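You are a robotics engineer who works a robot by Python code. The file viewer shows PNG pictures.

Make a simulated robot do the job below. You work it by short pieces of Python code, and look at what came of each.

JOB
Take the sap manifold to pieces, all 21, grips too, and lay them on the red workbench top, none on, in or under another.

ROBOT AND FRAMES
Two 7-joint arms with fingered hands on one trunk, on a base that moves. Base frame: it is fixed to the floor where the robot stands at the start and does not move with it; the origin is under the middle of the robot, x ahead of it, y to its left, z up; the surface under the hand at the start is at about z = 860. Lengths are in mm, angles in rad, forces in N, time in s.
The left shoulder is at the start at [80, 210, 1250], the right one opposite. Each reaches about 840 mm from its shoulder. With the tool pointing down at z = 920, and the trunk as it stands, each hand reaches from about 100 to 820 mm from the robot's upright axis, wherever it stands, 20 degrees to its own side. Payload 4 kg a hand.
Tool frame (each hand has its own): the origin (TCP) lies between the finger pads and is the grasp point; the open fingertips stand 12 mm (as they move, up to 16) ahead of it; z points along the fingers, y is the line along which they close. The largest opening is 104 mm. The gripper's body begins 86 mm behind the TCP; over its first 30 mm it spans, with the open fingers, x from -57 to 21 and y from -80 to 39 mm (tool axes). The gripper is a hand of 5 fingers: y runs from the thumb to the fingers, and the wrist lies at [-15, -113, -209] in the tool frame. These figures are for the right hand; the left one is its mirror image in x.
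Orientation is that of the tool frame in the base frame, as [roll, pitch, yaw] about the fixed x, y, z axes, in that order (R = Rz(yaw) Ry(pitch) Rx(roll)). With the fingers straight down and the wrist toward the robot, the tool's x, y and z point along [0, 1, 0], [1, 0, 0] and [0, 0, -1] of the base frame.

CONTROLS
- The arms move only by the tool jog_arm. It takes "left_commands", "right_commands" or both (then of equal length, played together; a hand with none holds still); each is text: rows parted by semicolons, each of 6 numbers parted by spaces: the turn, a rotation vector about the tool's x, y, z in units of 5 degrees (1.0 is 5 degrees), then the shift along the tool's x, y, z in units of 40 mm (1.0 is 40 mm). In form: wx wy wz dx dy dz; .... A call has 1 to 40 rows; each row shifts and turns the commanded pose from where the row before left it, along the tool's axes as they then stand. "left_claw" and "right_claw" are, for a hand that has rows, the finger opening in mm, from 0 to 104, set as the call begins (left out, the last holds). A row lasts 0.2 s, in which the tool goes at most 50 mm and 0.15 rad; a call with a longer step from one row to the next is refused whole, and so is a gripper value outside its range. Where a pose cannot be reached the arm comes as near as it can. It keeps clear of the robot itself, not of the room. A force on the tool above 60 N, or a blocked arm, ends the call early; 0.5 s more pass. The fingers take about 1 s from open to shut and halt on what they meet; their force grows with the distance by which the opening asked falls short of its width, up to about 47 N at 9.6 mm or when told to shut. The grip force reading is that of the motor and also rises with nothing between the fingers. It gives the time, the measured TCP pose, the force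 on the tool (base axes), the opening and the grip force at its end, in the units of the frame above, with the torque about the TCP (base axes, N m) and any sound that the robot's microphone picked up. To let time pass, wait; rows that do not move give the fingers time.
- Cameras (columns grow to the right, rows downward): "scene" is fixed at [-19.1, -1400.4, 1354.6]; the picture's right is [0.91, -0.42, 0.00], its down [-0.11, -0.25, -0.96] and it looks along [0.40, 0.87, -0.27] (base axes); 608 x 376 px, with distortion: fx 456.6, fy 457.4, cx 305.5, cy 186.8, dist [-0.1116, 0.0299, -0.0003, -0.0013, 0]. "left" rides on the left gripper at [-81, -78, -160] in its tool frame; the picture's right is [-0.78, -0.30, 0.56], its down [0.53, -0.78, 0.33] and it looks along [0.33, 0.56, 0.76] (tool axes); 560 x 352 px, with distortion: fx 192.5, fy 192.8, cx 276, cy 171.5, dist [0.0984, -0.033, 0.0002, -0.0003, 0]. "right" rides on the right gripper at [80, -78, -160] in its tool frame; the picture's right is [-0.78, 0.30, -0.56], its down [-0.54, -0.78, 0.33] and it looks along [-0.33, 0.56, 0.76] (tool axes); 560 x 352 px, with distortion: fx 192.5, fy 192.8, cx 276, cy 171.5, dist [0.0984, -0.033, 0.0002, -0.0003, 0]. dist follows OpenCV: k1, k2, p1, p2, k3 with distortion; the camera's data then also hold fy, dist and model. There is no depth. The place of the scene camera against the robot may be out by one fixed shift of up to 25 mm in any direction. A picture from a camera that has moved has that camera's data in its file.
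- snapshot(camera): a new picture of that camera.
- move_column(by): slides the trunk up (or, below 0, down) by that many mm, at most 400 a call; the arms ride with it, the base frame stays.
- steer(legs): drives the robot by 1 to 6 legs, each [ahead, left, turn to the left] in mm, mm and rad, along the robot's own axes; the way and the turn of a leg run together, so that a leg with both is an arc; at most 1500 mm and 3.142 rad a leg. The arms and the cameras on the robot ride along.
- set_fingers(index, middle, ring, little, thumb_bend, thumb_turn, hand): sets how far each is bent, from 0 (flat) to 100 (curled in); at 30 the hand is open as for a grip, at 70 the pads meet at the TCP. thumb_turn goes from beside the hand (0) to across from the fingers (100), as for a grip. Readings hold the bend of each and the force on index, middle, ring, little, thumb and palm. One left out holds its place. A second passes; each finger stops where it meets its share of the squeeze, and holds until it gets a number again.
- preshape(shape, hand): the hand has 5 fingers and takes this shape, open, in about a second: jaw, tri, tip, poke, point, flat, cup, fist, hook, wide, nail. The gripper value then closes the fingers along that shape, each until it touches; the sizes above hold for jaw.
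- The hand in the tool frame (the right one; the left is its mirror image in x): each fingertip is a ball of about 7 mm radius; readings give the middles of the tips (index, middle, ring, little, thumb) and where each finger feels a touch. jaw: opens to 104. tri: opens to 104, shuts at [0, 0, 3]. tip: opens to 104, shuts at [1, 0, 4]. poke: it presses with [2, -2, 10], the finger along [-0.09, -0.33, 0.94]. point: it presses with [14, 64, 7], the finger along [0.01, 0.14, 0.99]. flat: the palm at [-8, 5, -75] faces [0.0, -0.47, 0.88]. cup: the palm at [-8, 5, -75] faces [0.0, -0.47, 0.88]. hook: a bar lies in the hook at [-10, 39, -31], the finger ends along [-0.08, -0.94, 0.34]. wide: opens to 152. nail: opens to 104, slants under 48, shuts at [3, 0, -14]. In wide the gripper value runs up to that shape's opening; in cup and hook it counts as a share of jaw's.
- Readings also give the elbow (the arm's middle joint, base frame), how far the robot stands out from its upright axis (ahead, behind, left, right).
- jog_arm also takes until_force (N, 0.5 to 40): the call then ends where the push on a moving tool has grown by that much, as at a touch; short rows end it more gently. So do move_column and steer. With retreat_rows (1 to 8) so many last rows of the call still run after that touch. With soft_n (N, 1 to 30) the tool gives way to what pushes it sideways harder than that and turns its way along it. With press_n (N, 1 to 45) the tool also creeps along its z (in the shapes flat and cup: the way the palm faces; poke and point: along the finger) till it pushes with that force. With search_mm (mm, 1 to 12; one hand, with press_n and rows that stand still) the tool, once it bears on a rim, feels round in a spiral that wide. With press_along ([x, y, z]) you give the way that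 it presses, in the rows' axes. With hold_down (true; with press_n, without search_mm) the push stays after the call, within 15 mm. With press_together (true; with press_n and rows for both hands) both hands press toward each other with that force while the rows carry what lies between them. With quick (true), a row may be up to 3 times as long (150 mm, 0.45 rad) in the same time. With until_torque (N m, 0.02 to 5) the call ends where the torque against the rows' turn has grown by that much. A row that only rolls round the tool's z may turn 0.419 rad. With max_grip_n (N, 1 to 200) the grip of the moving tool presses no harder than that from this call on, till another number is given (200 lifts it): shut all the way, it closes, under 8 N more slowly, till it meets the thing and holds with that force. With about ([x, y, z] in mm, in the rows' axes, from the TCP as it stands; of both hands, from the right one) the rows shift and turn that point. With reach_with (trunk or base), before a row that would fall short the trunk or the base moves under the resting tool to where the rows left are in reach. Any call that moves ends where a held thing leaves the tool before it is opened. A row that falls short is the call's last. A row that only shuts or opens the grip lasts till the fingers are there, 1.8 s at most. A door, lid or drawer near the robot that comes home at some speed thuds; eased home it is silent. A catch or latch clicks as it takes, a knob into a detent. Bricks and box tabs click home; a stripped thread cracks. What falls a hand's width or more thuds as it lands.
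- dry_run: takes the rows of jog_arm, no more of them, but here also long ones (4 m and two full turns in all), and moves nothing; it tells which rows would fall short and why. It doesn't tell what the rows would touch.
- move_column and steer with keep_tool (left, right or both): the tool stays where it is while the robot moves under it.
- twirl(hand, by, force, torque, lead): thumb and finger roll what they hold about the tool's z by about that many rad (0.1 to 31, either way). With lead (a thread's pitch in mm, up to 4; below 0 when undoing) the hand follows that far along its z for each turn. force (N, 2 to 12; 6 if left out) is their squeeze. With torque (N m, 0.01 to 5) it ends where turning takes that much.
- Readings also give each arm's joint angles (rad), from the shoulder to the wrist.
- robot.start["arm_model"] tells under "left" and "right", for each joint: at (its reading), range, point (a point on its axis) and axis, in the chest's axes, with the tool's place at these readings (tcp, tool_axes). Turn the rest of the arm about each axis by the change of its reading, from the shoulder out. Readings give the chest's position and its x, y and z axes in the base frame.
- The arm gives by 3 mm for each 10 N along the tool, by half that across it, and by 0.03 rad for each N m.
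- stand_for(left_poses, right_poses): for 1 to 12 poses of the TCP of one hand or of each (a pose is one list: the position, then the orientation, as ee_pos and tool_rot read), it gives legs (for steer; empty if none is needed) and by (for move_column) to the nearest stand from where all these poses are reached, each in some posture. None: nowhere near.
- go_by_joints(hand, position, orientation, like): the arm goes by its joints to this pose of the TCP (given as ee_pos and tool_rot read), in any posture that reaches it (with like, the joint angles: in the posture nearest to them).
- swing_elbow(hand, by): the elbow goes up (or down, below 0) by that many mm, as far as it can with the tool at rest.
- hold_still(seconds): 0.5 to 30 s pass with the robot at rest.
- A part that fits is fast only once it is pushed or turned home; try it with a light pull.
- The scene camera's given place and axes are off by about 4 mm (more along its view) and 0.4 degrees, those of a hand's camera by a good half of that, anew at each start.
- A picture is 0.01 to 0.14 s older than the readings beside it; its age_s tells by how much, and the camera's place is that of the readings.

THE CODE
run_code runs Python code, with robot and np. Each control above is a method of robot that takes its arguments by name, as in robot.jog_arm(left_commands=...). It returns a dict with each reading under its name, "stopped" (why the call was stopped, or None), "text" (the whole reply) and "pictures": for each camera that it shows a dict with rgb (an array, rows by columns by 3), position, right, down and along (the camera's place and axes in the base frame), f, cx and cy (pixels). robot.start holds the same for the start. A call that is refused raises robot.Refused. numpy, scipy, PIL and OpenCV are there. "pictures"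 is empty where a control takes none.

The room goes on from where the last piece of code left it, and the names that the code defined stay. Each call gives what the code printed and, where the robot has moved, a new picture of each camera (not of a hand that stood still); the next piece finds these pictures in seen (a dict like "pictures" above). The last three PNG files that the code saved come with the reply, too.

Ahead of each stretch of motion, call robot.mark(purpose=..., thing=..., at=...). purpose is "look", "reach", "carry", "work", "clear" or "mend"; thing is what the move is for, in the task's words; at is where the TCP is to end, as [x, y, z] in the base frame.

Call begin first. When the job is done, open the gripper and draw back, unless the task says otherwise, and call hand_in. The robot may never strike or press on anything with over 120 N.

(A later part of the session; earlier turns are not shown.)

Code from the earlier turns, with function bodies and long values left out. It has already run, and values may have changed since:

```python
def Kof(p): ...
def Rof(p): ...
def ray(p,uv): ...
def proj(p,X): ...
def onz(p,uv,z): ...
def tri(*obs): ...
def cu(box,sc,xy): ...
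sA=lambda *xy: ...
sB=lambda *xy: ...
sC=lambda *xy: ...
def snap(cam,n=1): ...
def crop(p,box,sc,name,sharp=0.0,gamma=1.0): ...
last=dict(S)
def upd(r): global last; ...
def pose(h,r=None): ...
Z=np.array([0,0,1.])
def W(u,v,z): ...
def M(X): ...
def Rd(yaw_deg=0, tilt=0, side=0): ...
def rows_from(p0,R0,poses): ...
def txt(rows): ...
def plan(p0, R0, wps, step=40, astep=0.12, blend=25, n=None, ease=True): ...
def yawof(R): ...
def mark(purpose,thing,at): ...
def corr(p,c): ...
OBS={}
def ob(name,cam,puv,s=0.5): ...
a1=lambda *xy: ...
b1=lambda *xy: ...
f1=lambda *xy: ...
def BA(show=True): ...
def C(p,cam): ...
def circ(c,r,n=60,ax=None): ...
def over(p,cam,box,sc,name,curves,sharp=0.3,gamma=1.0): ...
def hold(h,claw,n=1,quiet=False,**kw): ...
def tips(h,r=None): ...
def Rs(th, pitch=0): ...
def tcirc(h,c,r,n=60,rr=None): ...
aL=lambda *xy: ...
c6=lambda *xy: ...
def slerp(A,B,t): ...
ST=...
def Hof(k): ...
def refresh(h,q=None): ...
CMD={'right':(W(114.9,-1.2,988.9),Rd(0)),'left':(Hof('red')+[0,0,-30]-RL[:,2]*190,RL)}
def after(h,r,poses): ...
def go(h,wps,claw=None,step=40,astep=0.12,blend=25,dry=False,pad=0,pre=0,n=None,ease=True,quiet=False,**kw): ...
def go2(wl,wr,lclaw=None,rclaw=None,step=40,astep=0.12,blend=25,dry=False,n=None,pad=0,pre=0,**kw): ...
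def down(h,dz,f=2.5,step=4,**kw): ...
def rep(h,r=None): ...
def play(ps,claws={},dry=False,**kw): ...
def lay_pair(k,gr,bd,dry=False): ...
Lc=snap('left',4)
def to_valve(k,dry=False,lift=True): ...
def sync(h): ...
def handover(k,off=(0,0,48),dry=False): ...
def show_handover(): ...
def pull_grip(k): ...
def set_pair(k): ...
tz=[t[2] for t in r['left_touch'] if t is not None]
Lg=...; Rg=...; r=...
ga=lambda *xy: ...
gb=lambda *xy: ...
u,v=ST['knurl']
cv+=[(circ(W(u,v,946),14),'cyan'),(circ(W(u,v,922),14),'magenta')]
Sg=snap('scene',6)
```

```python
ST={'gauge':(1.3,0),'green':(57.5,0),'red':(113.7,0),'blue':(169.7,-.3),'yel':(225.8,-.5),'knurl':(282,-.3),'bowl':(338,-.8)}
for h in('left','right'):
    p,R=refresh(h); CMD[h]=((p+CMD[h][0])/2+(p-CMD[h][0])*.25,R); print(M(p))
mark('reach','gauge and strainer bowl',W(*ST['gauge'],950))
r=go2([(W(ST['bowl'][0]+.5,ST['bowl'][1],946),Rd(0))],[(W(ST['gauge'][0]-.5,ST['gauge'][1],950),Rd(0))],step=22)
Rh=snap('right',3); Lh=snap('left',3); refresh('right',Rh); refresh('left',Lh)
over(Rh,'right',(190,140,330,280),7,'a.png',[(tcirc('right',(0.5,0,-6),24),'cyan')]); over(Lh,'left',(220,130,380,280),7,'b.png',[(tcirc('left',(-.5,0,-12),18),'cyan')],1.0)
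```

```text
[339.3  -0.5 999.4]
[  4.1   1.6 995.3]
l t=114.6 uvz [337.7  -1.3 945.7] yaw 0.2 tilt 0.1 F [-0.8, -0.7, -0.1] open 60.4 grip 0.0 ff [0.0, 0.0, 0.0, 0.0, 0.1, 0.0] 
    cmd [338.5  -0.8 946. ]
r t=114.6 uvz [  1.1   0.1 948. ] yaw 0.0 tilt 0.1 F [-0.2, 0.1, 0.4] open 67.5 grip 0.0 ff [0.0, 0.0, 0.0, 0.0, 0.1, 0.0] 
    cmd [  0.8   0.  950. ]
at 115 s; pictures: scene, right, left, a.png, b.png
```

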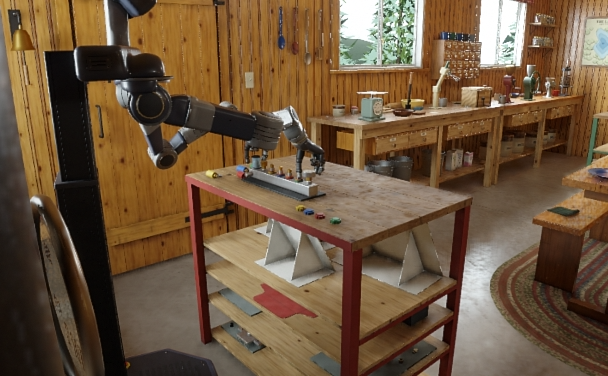

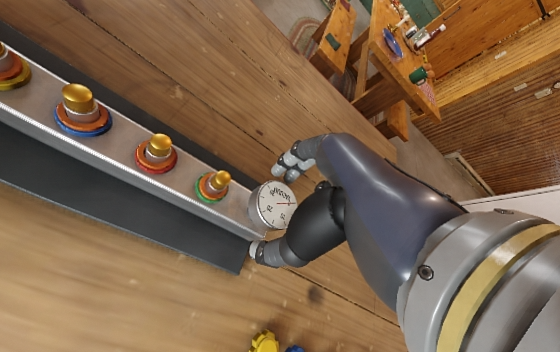

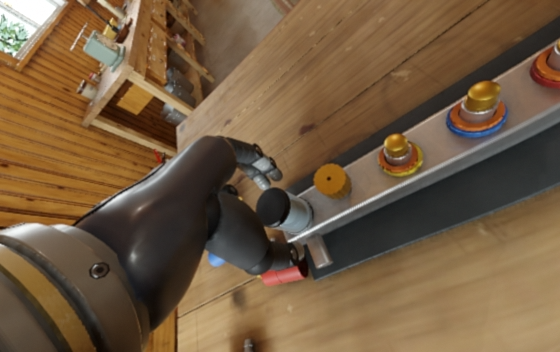

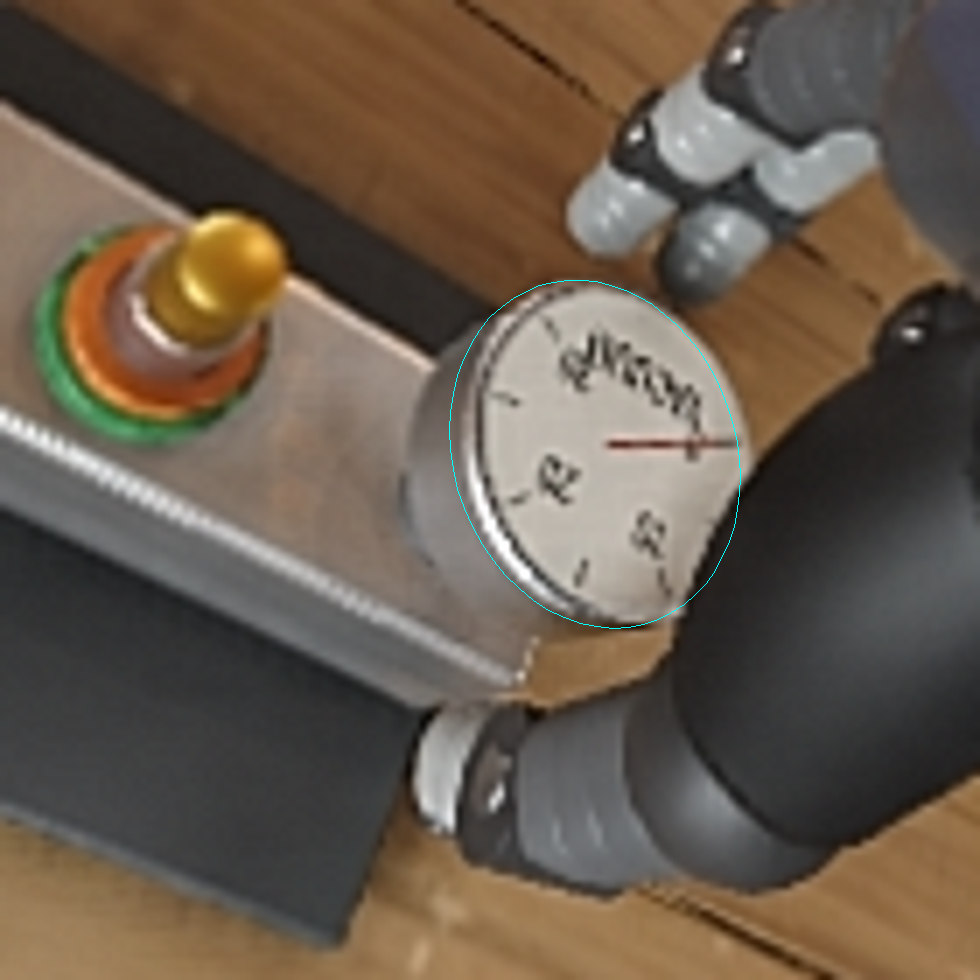

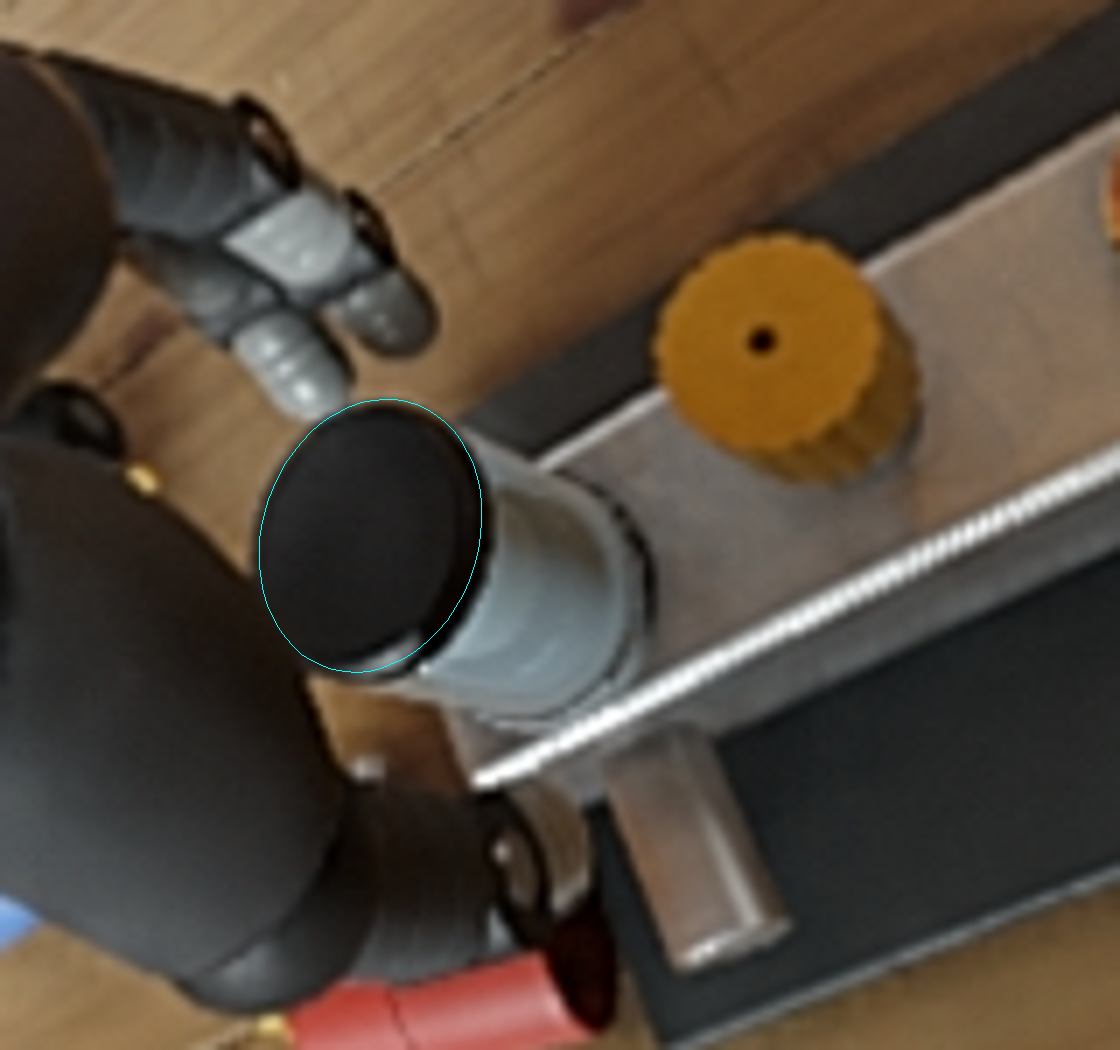

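```python
CMD['right']=(W(1.1,.1,948.5),Rd(0))
r=play({'left':[CMD['left']]*4,'right':[(W(1.1,.1,950),Rd(0))]*4},{'left':24,'right':35},max_grip_n=18)
if r['right_opening']>33:
    p,R=CMD['right']; mark('work','gauge',p+[0,0,36])
    r=go('right',[(p+[0,0,36],None)],step=3.5,ease=False,until_force=11); rep('left')
    print(r['right_fingertips'])
Rb=snap('right',3); Sb=snap('scene',5)
crop(Rb,(190,140,330,280),7,'a.png'); crop(Sb,(240,130,335,205),13,'b.png',0.8)
```

```text
l t=115.9 uvz [338.1  -1.6 945.5] yaw 0.2 tilt 0.0 F [-0.78, 0.05, -0.2] open 30.1 grip 17.9 ff [7.0, 6.9, 0.0, 0.0, 15.0, 0.0] 
    {'left_touch': [[-7.7, 16.6, 3.8], [7.1, 15.6, 3.4], None, None, [-0.9, -19.2, 3.2]]}
    cmd [338.5  -0.8 946. ]
r t=115.9 uvz [  1.7  -2.5 951. ] yaw 0.0 tilt 0.2 F [0.31, 0.05, 0.04] open 40.1 grip 17.7 ff [8.9, 8.7, 0.1, 0.0, 15.9, 0.0] 
    {'right_touch': [[8.1, 22.8, 4.3], [-7.3, 21.6, 3.9], None, None, [1.7, -24.0, 3.0]]}
    cmd [  1.1   0.1 950. ]
r t=117.1 uvz [  1.1  -0.1 953.3] yaw 0.1 tilt 0.1 F [1.2, 0.0, -1.2] open 38.5 grip 15.8 ff [8.3, 7.5, 0.0, 0.0, 15.3, 0.0] STOP: stopped in row 4 (right hand): the force on the tool changed by as much as was asked; the commanded pose now l
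    {'right_touch': [[8.3, 21.9, 4.7], [-8.4, 21.9, 3.3], None, None, [-0.2, -25.4, 2.9]]}
    cmd [  1.1   0.1 953.3]
l t=117.1 uvz [337.7  -1.4 945.7] yaw 0.2 tilt 0.1 F [-0.8, -0.1, -0.1] open 27.8 grip 17.4 ff [7.9, 7.1, 0.0, 0.1, 15.8, 0.1] STOP: stopped in row 4 (right hand): the force on the tool changed by as much as was asked; the commanded pose now l
[[8.9, 25.7, 3.8], [-9.1, 25.9, 4.0], [-25.1, -3.6, -66.1], [-37.1, -4.6, -70.2], [0.3, -28.8, 3.6]]
at 117 s; pictures: scene, right, left, a.png, b.png
```

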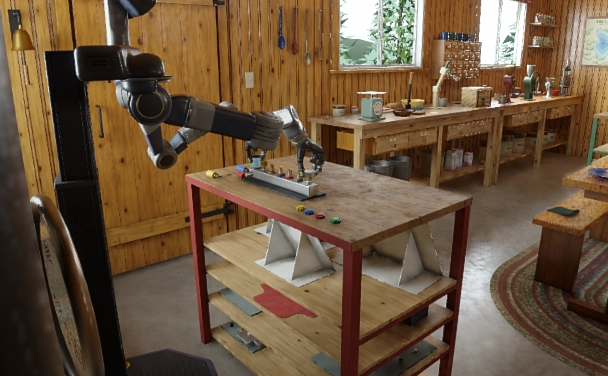

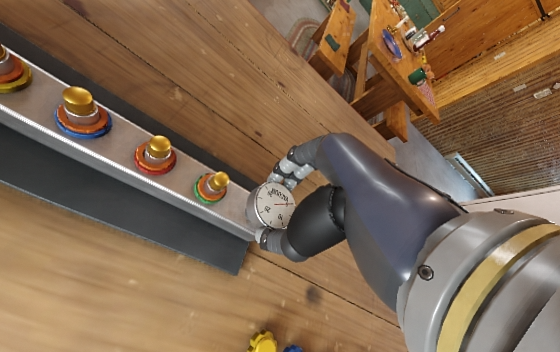

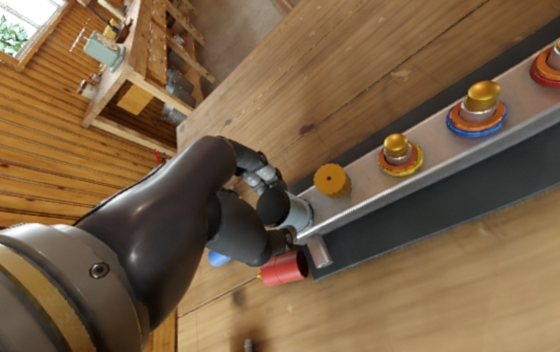

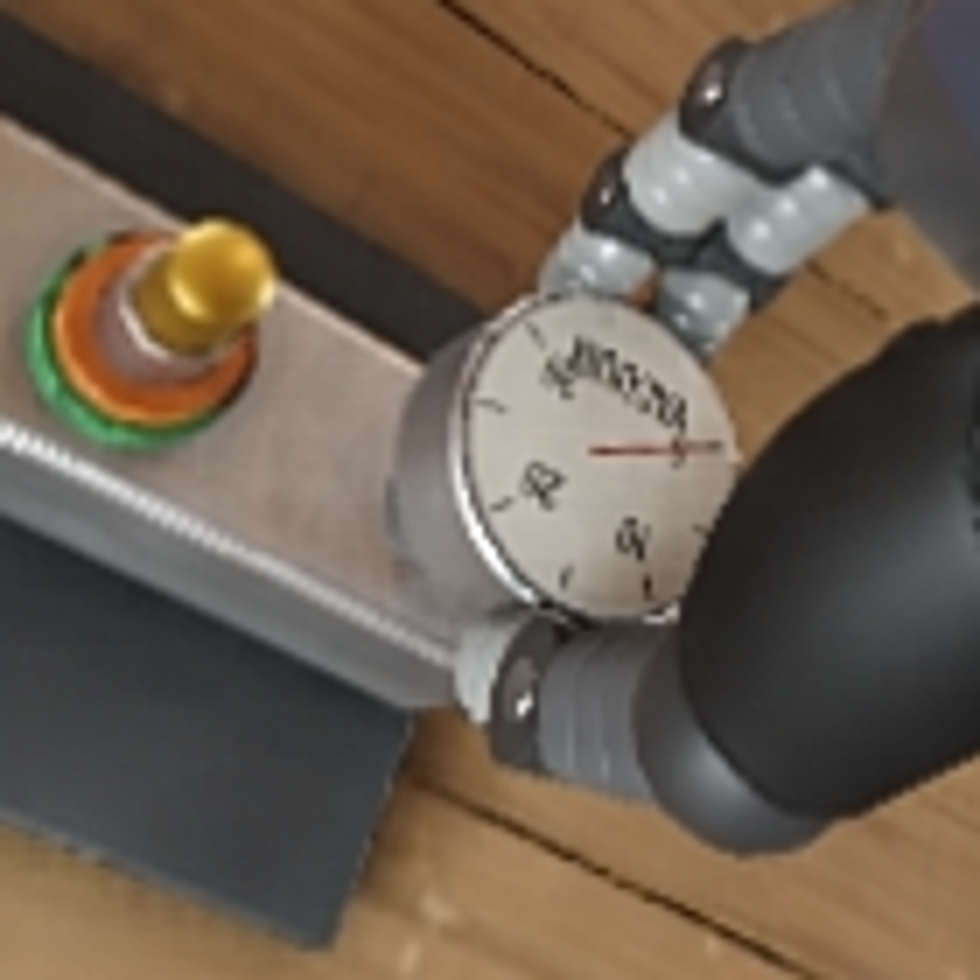

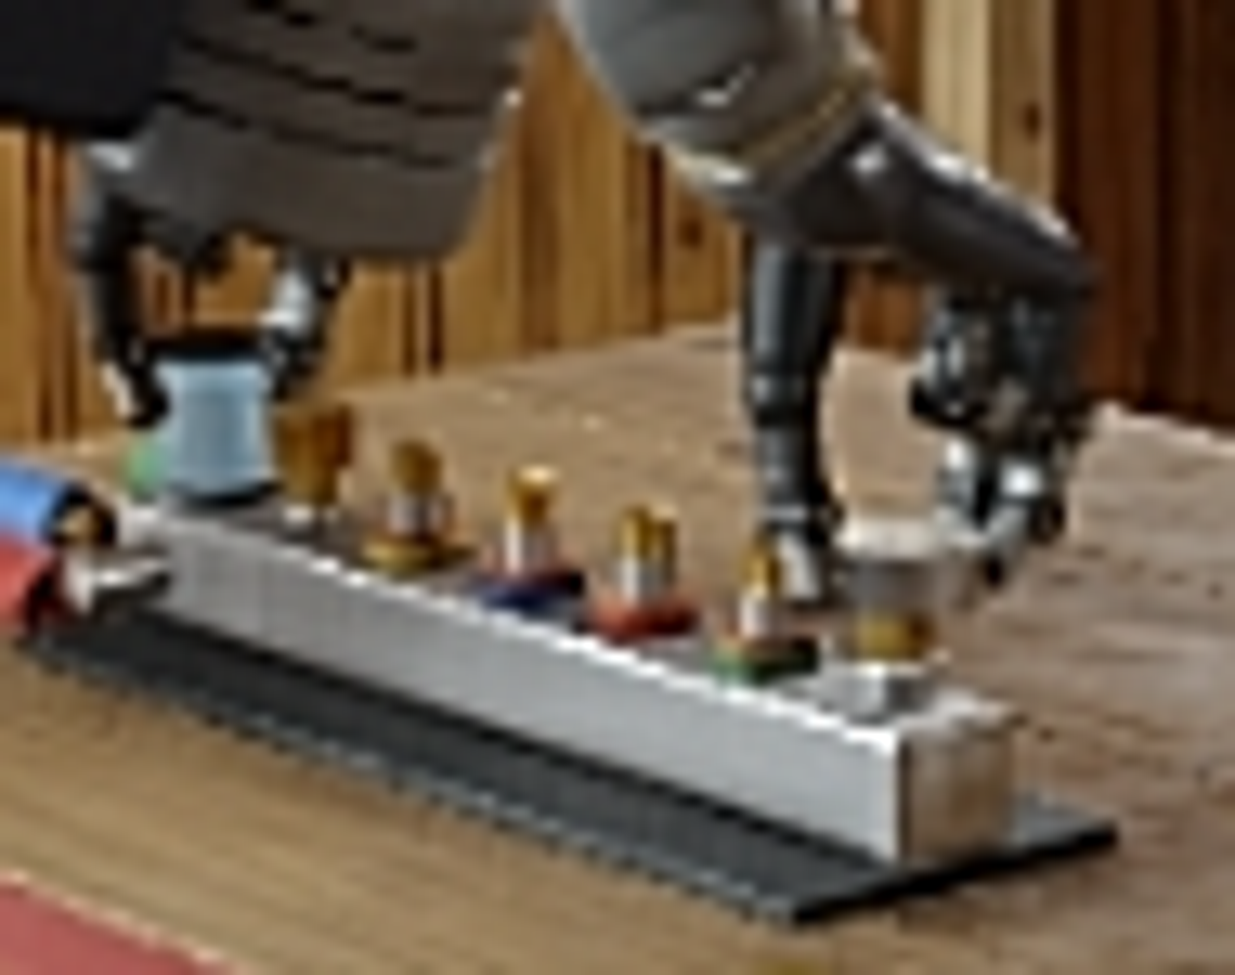

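```python
print([ (k,v) for k,v in last.items() if 'allow' in k])
CMD['right']=(W(1.1,.1,952.8),Rd(0))
p,R=CMD['right']
r=go('right',[(p,Rd(50))],dry=True)
mark('work','gauge',p)
r=go('right',[(p+[0,0,.3],Rd(50))],astep=.1,until_torque=0.45,pad=2)
print(r['text']); 
Rb=snap('right',3); Sb=snap('scene',5)
crop(Rb,(190,140,330,280),7,'a.png'); crop(Sb,(240,130,335,205),13,'b.png',0.8)
```

```text
[("right joints allow a turn about the tool's z of", [1.222, -1.222]), ("left joints allow a turn about the tool's z of", [2.269, -1.396])]
9 every row is in reach
right fingertips at the last pose, as now bent (base frame): [[642.0, 76.0, 949.0], [659.0, 69.0, 949.0], [661.0, 35.0, 1019.0], [672.0, 29.0, 1023.0], [629.0, 22.0, 950.0]]
r t=120.8 uvz [  1.5  -0.  953.5] yaw 49.8 tilt 0.2 F [0.96, 0.42, -0.5] open 38.9 grip 18.5 ff [7.6, 7.5, 0.1, 0.0, 12.0, 0.0] 
    {'right_touch': [[7.5, 22.2, 4.1], [-7.3, 22.3, 3.7], None, None, [0.0, -24.0, 3.6]]}
    cmd [  1.1   0.1 953.1]
time_s: 120.8
left_ee_pos: [547.7, 372.7, 945.7]
left_tool_rot: [3.141, 0.002, 1.85]
left_contact_force: [-1.3, -0.5, -0.6]
left_mean force: [-0.66, 0.02, 0.02]
left_moment: [0.0, 0.01, -0.07]
left_opening: 27.9
left_grip_force: 18.1
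left_shape: tri
left_bend: [60.0, 60.0, 100.0, 100.0, 58.0, 100.0]
left_finger forces: [8.9, 7.1, 0.0, 0.0, 16.4, 0.0]
left_fingertips: [[-8.2, 19.8, 4.1], [8.7, 19.4, 4.0], [24.7, -4.3, -65.9], [36.9, -5.9, -71.2], [0.4, -24.3, 3.5]]
left_touch: [[-6.6, 15.8, 3.9], [8.0, 16.1, 4.2], -, -, [-1.2, -19.2, 3.0]]
left_joint angles: [0.965, 0.672, -0.822, 1.597, 0.37, -1.398, 0.244]
left_elbow: [168.4, 363.2, 1007.9]
right_ee_pos: [640.6, 49.4, 953.5]
right_tool_rot: [3.14, -0.004, 2.716]
right_contact_force: [2.3, 2.5, -0.7]
right_mean force: [0.96, 0.42, -0.5]
right_moment: [0.07, -0.04, -0.01]
right_opening: 38.9
right_grip_force: 18.5
right_shape: tri
right_bend: [55.0, 55.0, 100.0, 100.0, 55.0, 100.0]
right_finger forces: [7.6, 7.5, 0.1, 0.0, 12.0, 0.0]
right_fingertips: [[9.6, 26.9, 3.7], [-7.6, 26.6, 4.3], [-25.1, -3.6, -66.1], [-37.1, -4.6, -70.2], [0.3, -28.8, 3.6]]
right_touch: [[7.5, 22.2, 4.1], [-7.3, 22.3, 3.7], -, -, [0.0, -24.0, 3.6]]
right_joint angles: [0.051, 1.272, -1.201, 0.691, 1.487, -1.028, -0.672]
right_elbow: [362.2, -242.5, 1155.0]
right joints allow a turn about the tool's z of: [2.094, -0.349]
trunk travel left (down, up): [-625.0, 215.0]
robot x, y, heading: [-3.3, -2.0, 0.002]
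stands out: [707.0, 270.0, 439.0, 317.0]
chest position: [4.5, 2.1, 1251.5]
chest axes: [[1.0, 0.0002, -0.0034], [-0.0002, 1.0, -0.0012], [0.0034, 0.0012, 1.0]]
at 121 s; pictures: scene, right, a.png, b.png
```

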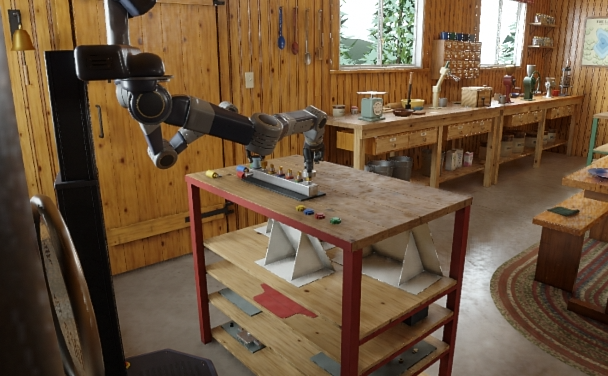

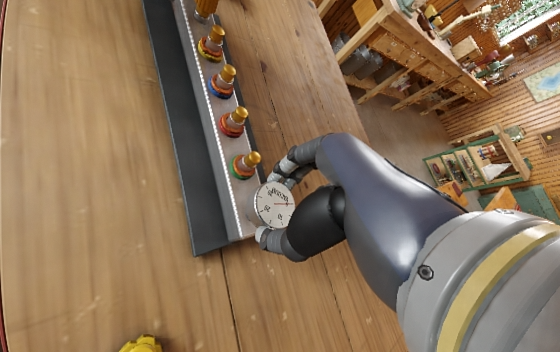

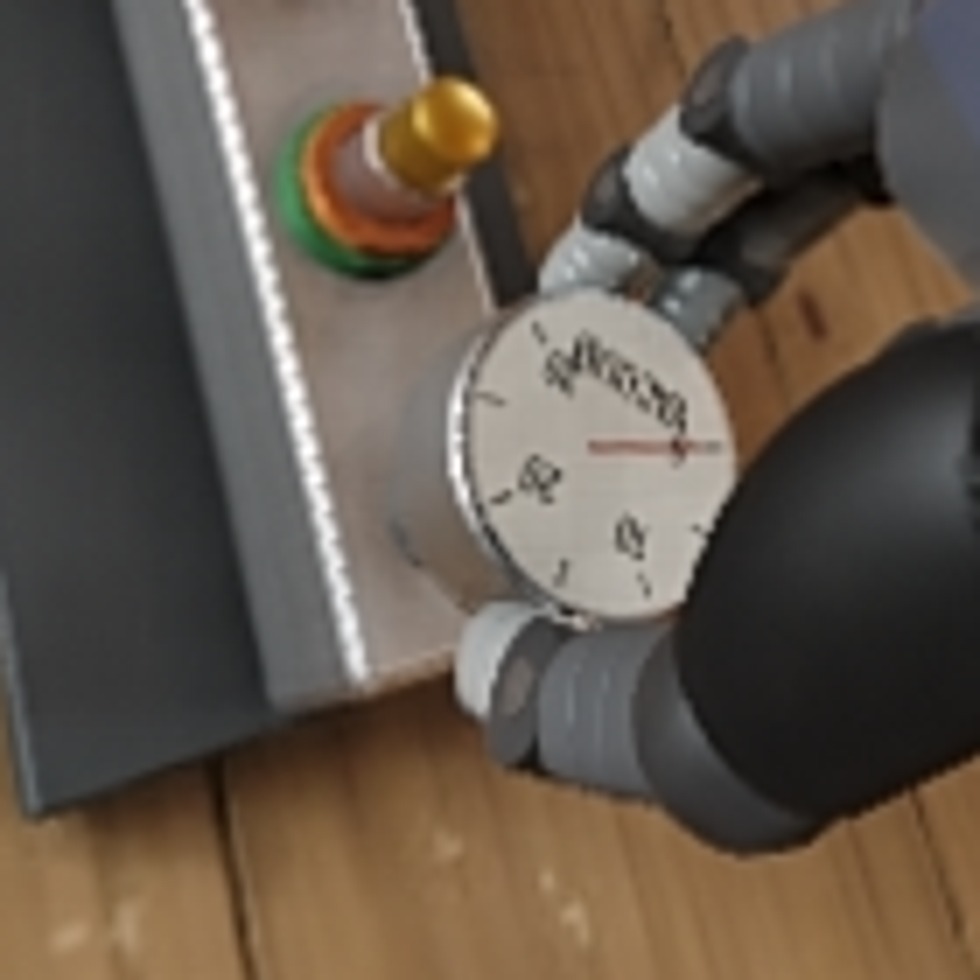

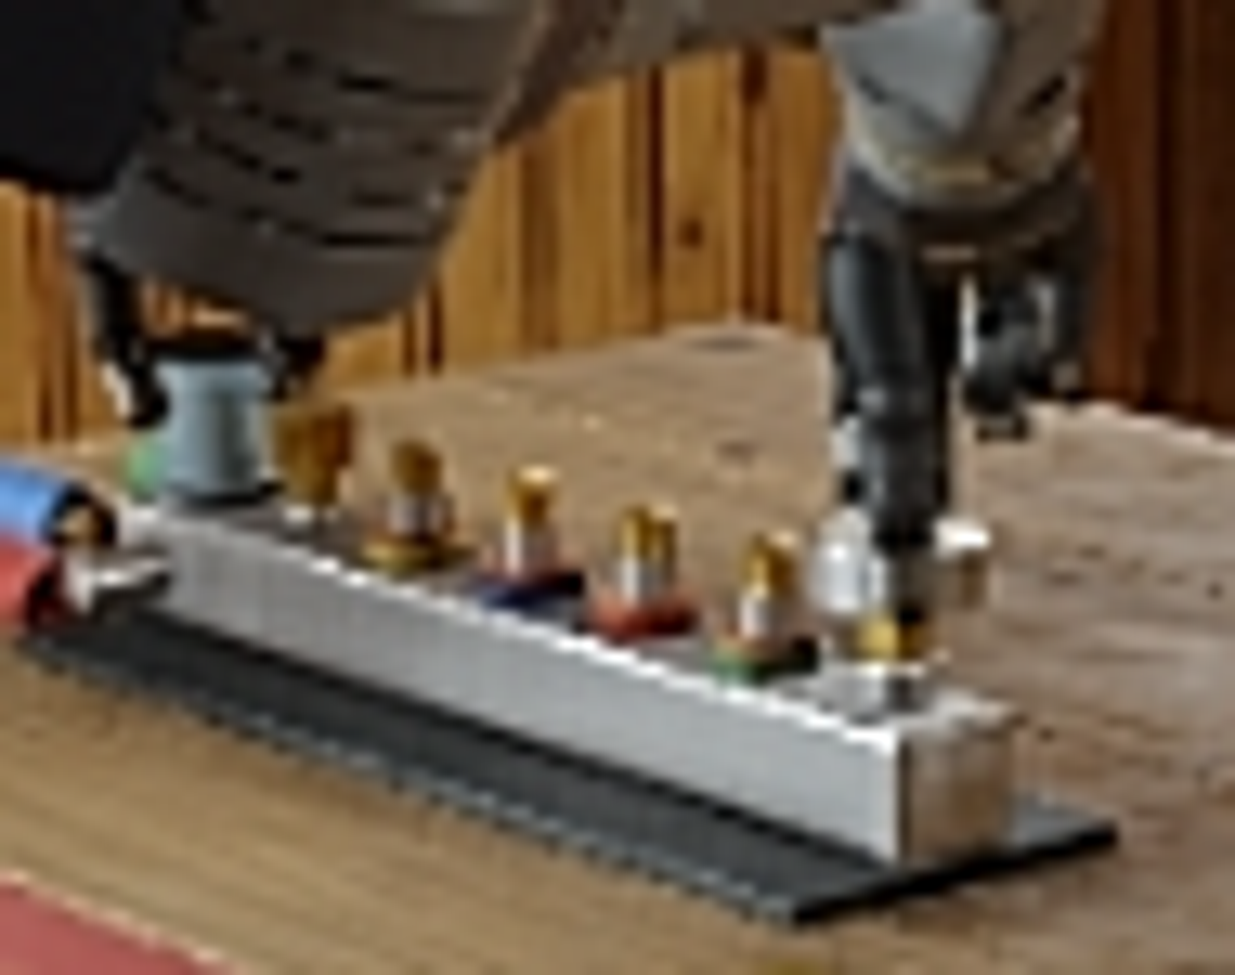

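```python
sync('left')
p,R=CMD['left']; mark('work','strainer bowl',p+[0,0,50])
r=go('left',[(p+[0,0,50],None)],step=4,ease=False,until_force=10); print(r['left_fingertips'])
Lb=snap('left',3); Sb=snap('scene',5)
crop(Lb,(220,130,380,280),7,'a.png',1.0); crop(Sb,(225,130,320,205),13,'b.png',0.8)
```

```text
l t=123.8 uvz [337.5  -3.  994.9] yaw 0.2 tilt 0.1 F [-0.1, -0.1, -0.1] open 28.5 grip 12.6 ff [6.4, 5.2, 0.0, 0.0, 11.0, 0.0] 
    {'left_touch': [[-6.9, 17.6, 3.8], [6.9, 15.6, 4.4], None, None, [-1.6, -19.1, 2.7]], 'heard': 'pop'}
    cmd [339.3  -0.1 995.3]
[[-7.6, 20.6, 4.5], [8.7, 21.7, 4.7], [24.7, -4.3, -65.9], [36.9, -5.9, -71.2], [-0.9, -23.7, 3.5]]
at 124 s; pictures: scene, left, a.png, b.png
```

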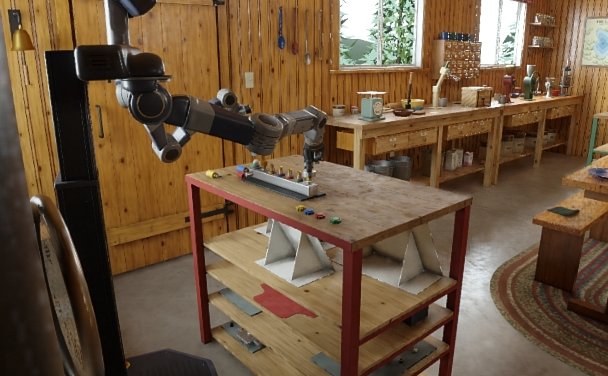

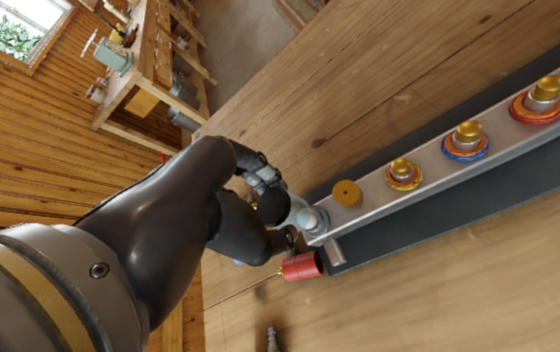

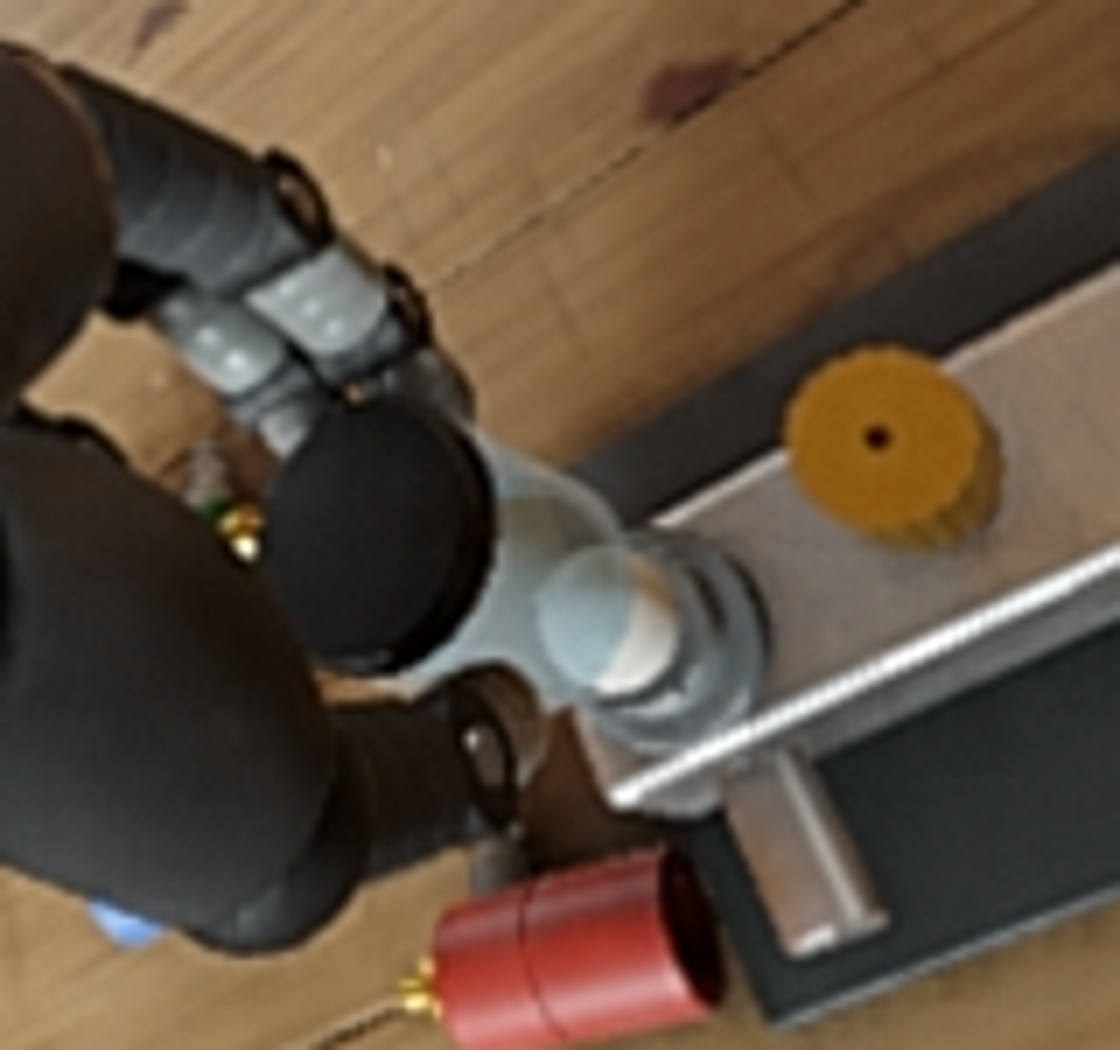

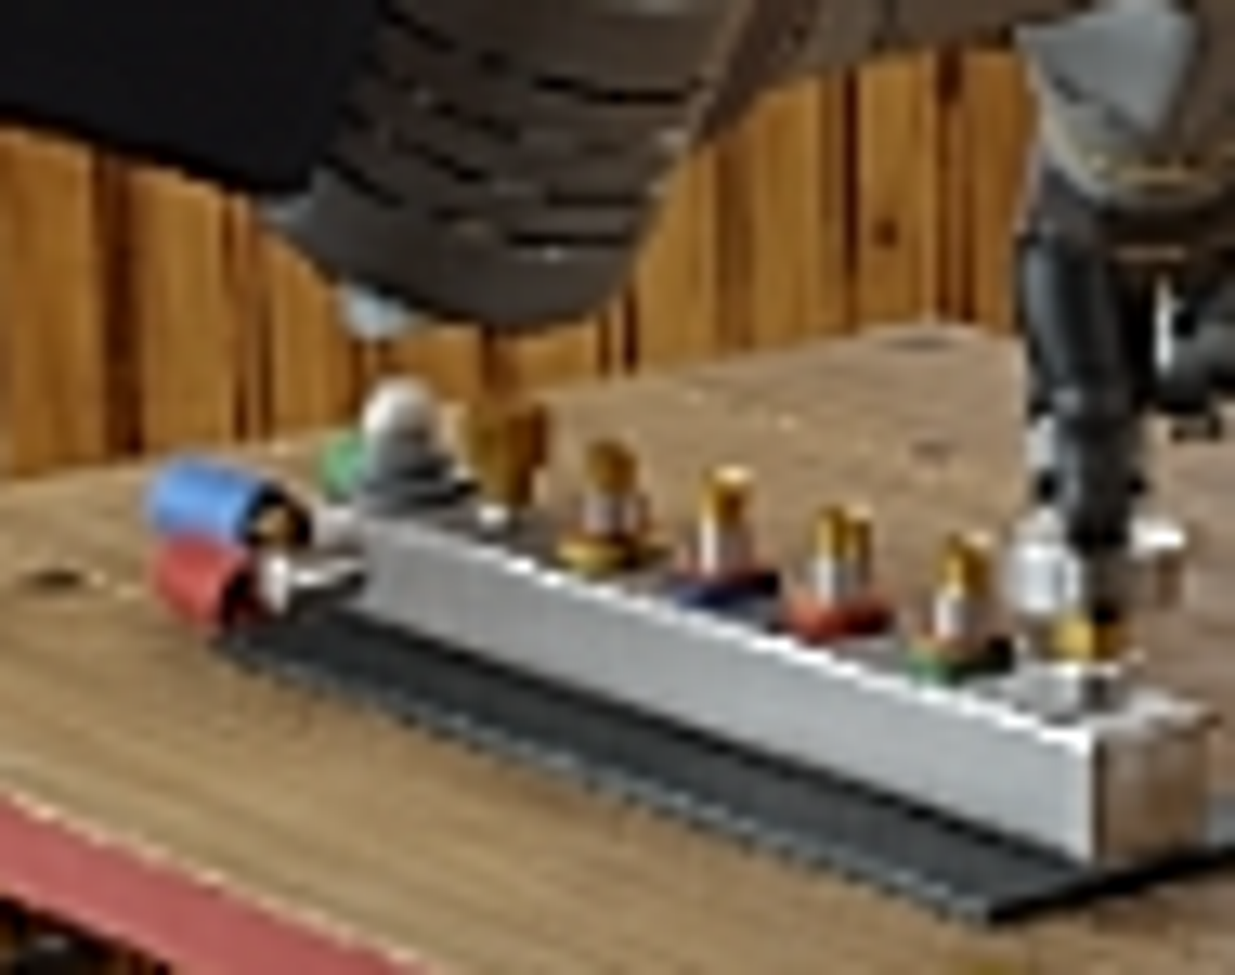

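```python
CMD['left']=(W(338,-2,995),Rd(0.2))
mark('carry','strainer bowl',W(395,-130,896))
r=go('left',[(W(352,-35,1002),Rd(0)),(W(395,-130,975),Rd(0)),(W(395,-130,910),Rd(0))],step=36)
r=down('left',24,step=3.5); print(tips('left')[[0,1,4]])
if 'changed by' in str(r['stopped']):
    mark('clear','strainer bowl',CMD['left'][0]+[0,0,70])
    r=hold('left',50)
Lb=snap('left',3); crop(Lb,(220,20,560,280),4,'a.png',1.0)
```

```text
l t=125.7 uvz [ 396.  -128.4  909.9] yaw 0.2 tilt 0.1 F [-0.1, 0.2, 0.4] open 28.2 grip 12.9 ff [6.4, 5.0, 0.1, 0.1, 11.5, 0.1] 
    {'left_touch': [[-7.1, 15.9, 4.0], [8.1, 15.5, 4.8], None, None, [-0.6, -19.6, 3.2]]}
    cmd [ 395. -130.  910.]
l t=127.8 uvz [ 396.3 -129.6  889.4] yaw 0.2 tilt 0.1 F [0.5, 1.2, -0.1] open 29.7 grip 15.3 ff [7.8, 6.7, 0.0, 0.0, 13.8, 0.1] STOP: stopped in row 7 (left hand): the force on the tool changed by as much as was asked; the commanded pose now li
    {'left_touch': [[-7.8, 16.6, 4.2], [8.2, 15.4, 2.8], None, None, [-0.8, -19.2, 2.4]]}
    cmd [ 395.  -130.   889.4]
[[ 387.2 -108.3  885.3]
 [ 405.5 -110.   886.8]
 [ 397.  -154.2  887.4]]
l t=129.3 uvz [ 396.  -130.2  889.4] yaw 0.2 tilt 0.1 F [0.05, -0.03, 0.25] open 49.5 grip 0.1 ff [0.0, 0.1, 0.0, 0.0, 0.0, 0.0]
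at 129 s; pictures: scene, left, a.png
```

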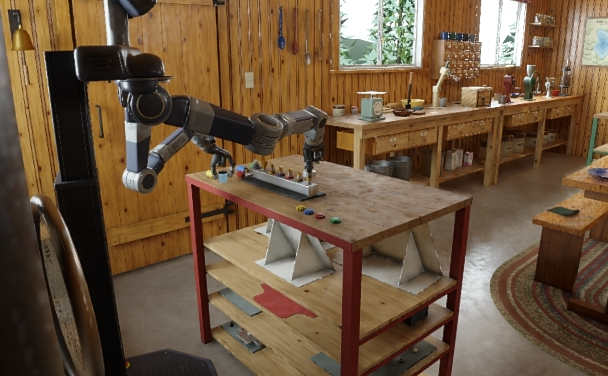

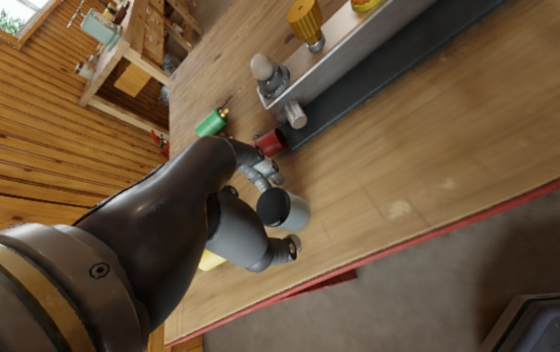

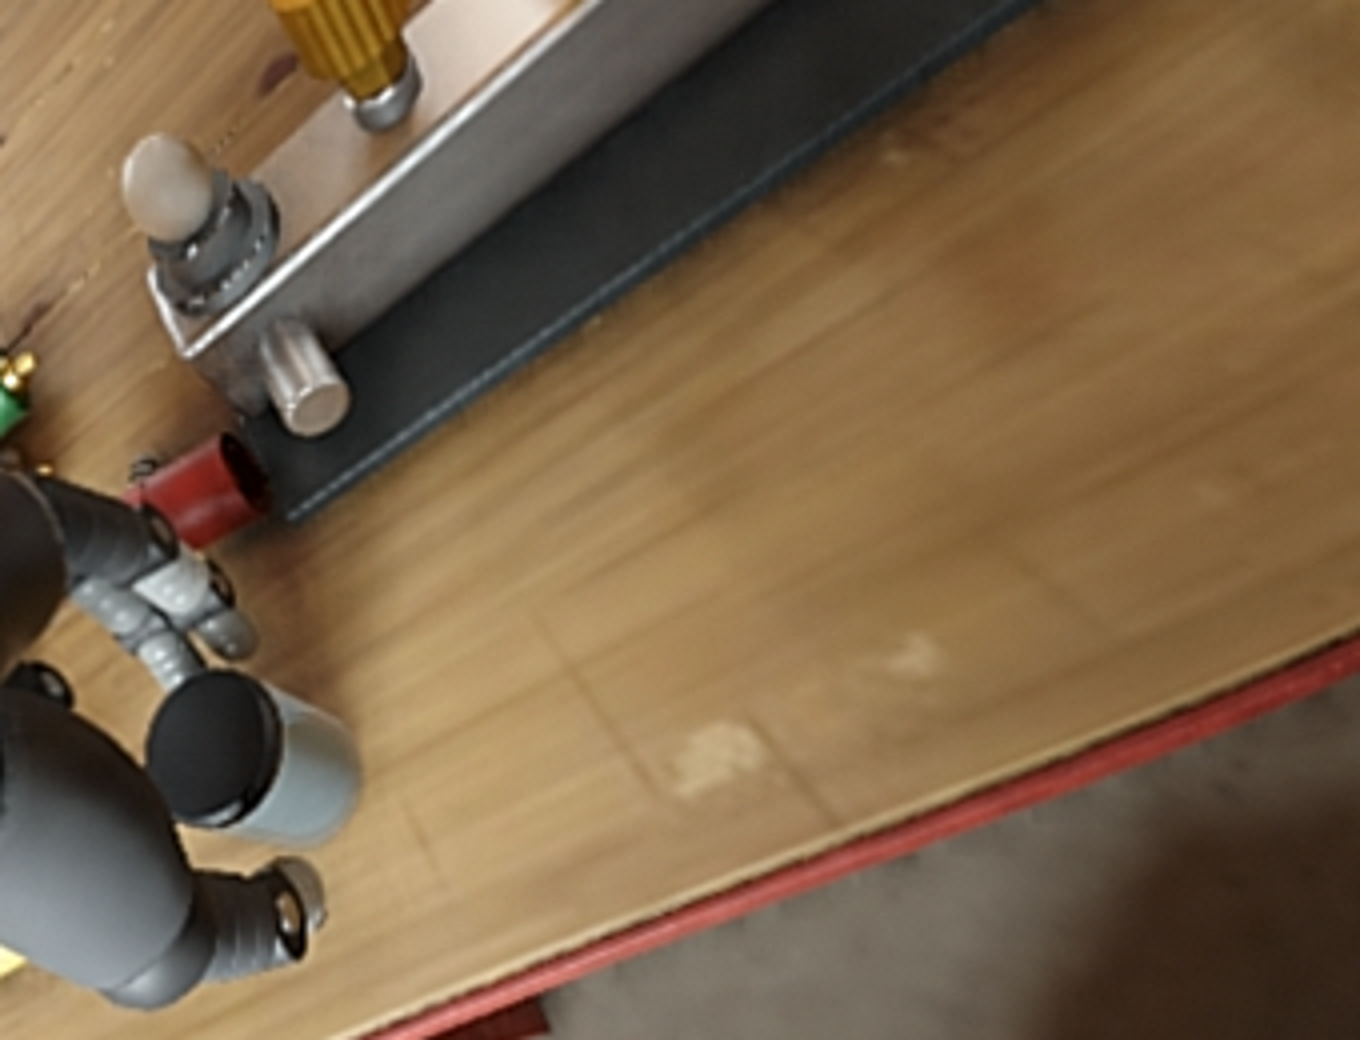

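```python
Lk=Lb
def acirc(c,a,r,n=60):
    a=np.array(a,float); a/=np.linalg.norm(a); e=np.cross(a,Z); e/=np.linalg.norm(e); f=np.cross(a,e); t=np.linspace(0,2*np.pi,n+1)
    return np.array(c)+r*(np.outer(np.cos(t),e)+np.outer(np.sin(t),f))
def sph(p,cam,c,r): 
    return acirc(c,np.array(c)-C(p,cam)['position'],r)
A=W(370,-40,874.5); B=W(422,-31.5,874.5)
cv=[(acirc(A,B-A,14),'cyan'),(acirc(B,B-A,14),'cyan'),(np.array([W(364,-60,864),W(364,60,864)]),'white')]
over(Lc,'left',(320,140,520,280),6,'a.png',cv,1.0)
over(Lh,'left',(240,130,390,300),6,'b.png',cv+[(circ(W(*ST['knurl'],945),14),'cyan')],1.0)
over(Lk,'left',(230,0,340,165),7,'c.png',cv+[(sph(Lk,'left',W(338,-.8,934),11),'magenta'),(circ(W(*ST['knurl'],945),14),'cyan'),(circ(W(*ST['knurl'],928),14),'cyan'),(circ(W(*ST['knurl'],914),9),'cyan')],1.0)
print(M(tri((C(Lk,'left'),cu((220,20),4,(167,188))),(C(Sb,'scene'),cu((225,130),13,(402,418))))[0]))
```

```text
[338.5  -0.6 933.5]
at 129 s; pictures: a.png, b.png, c.png
```

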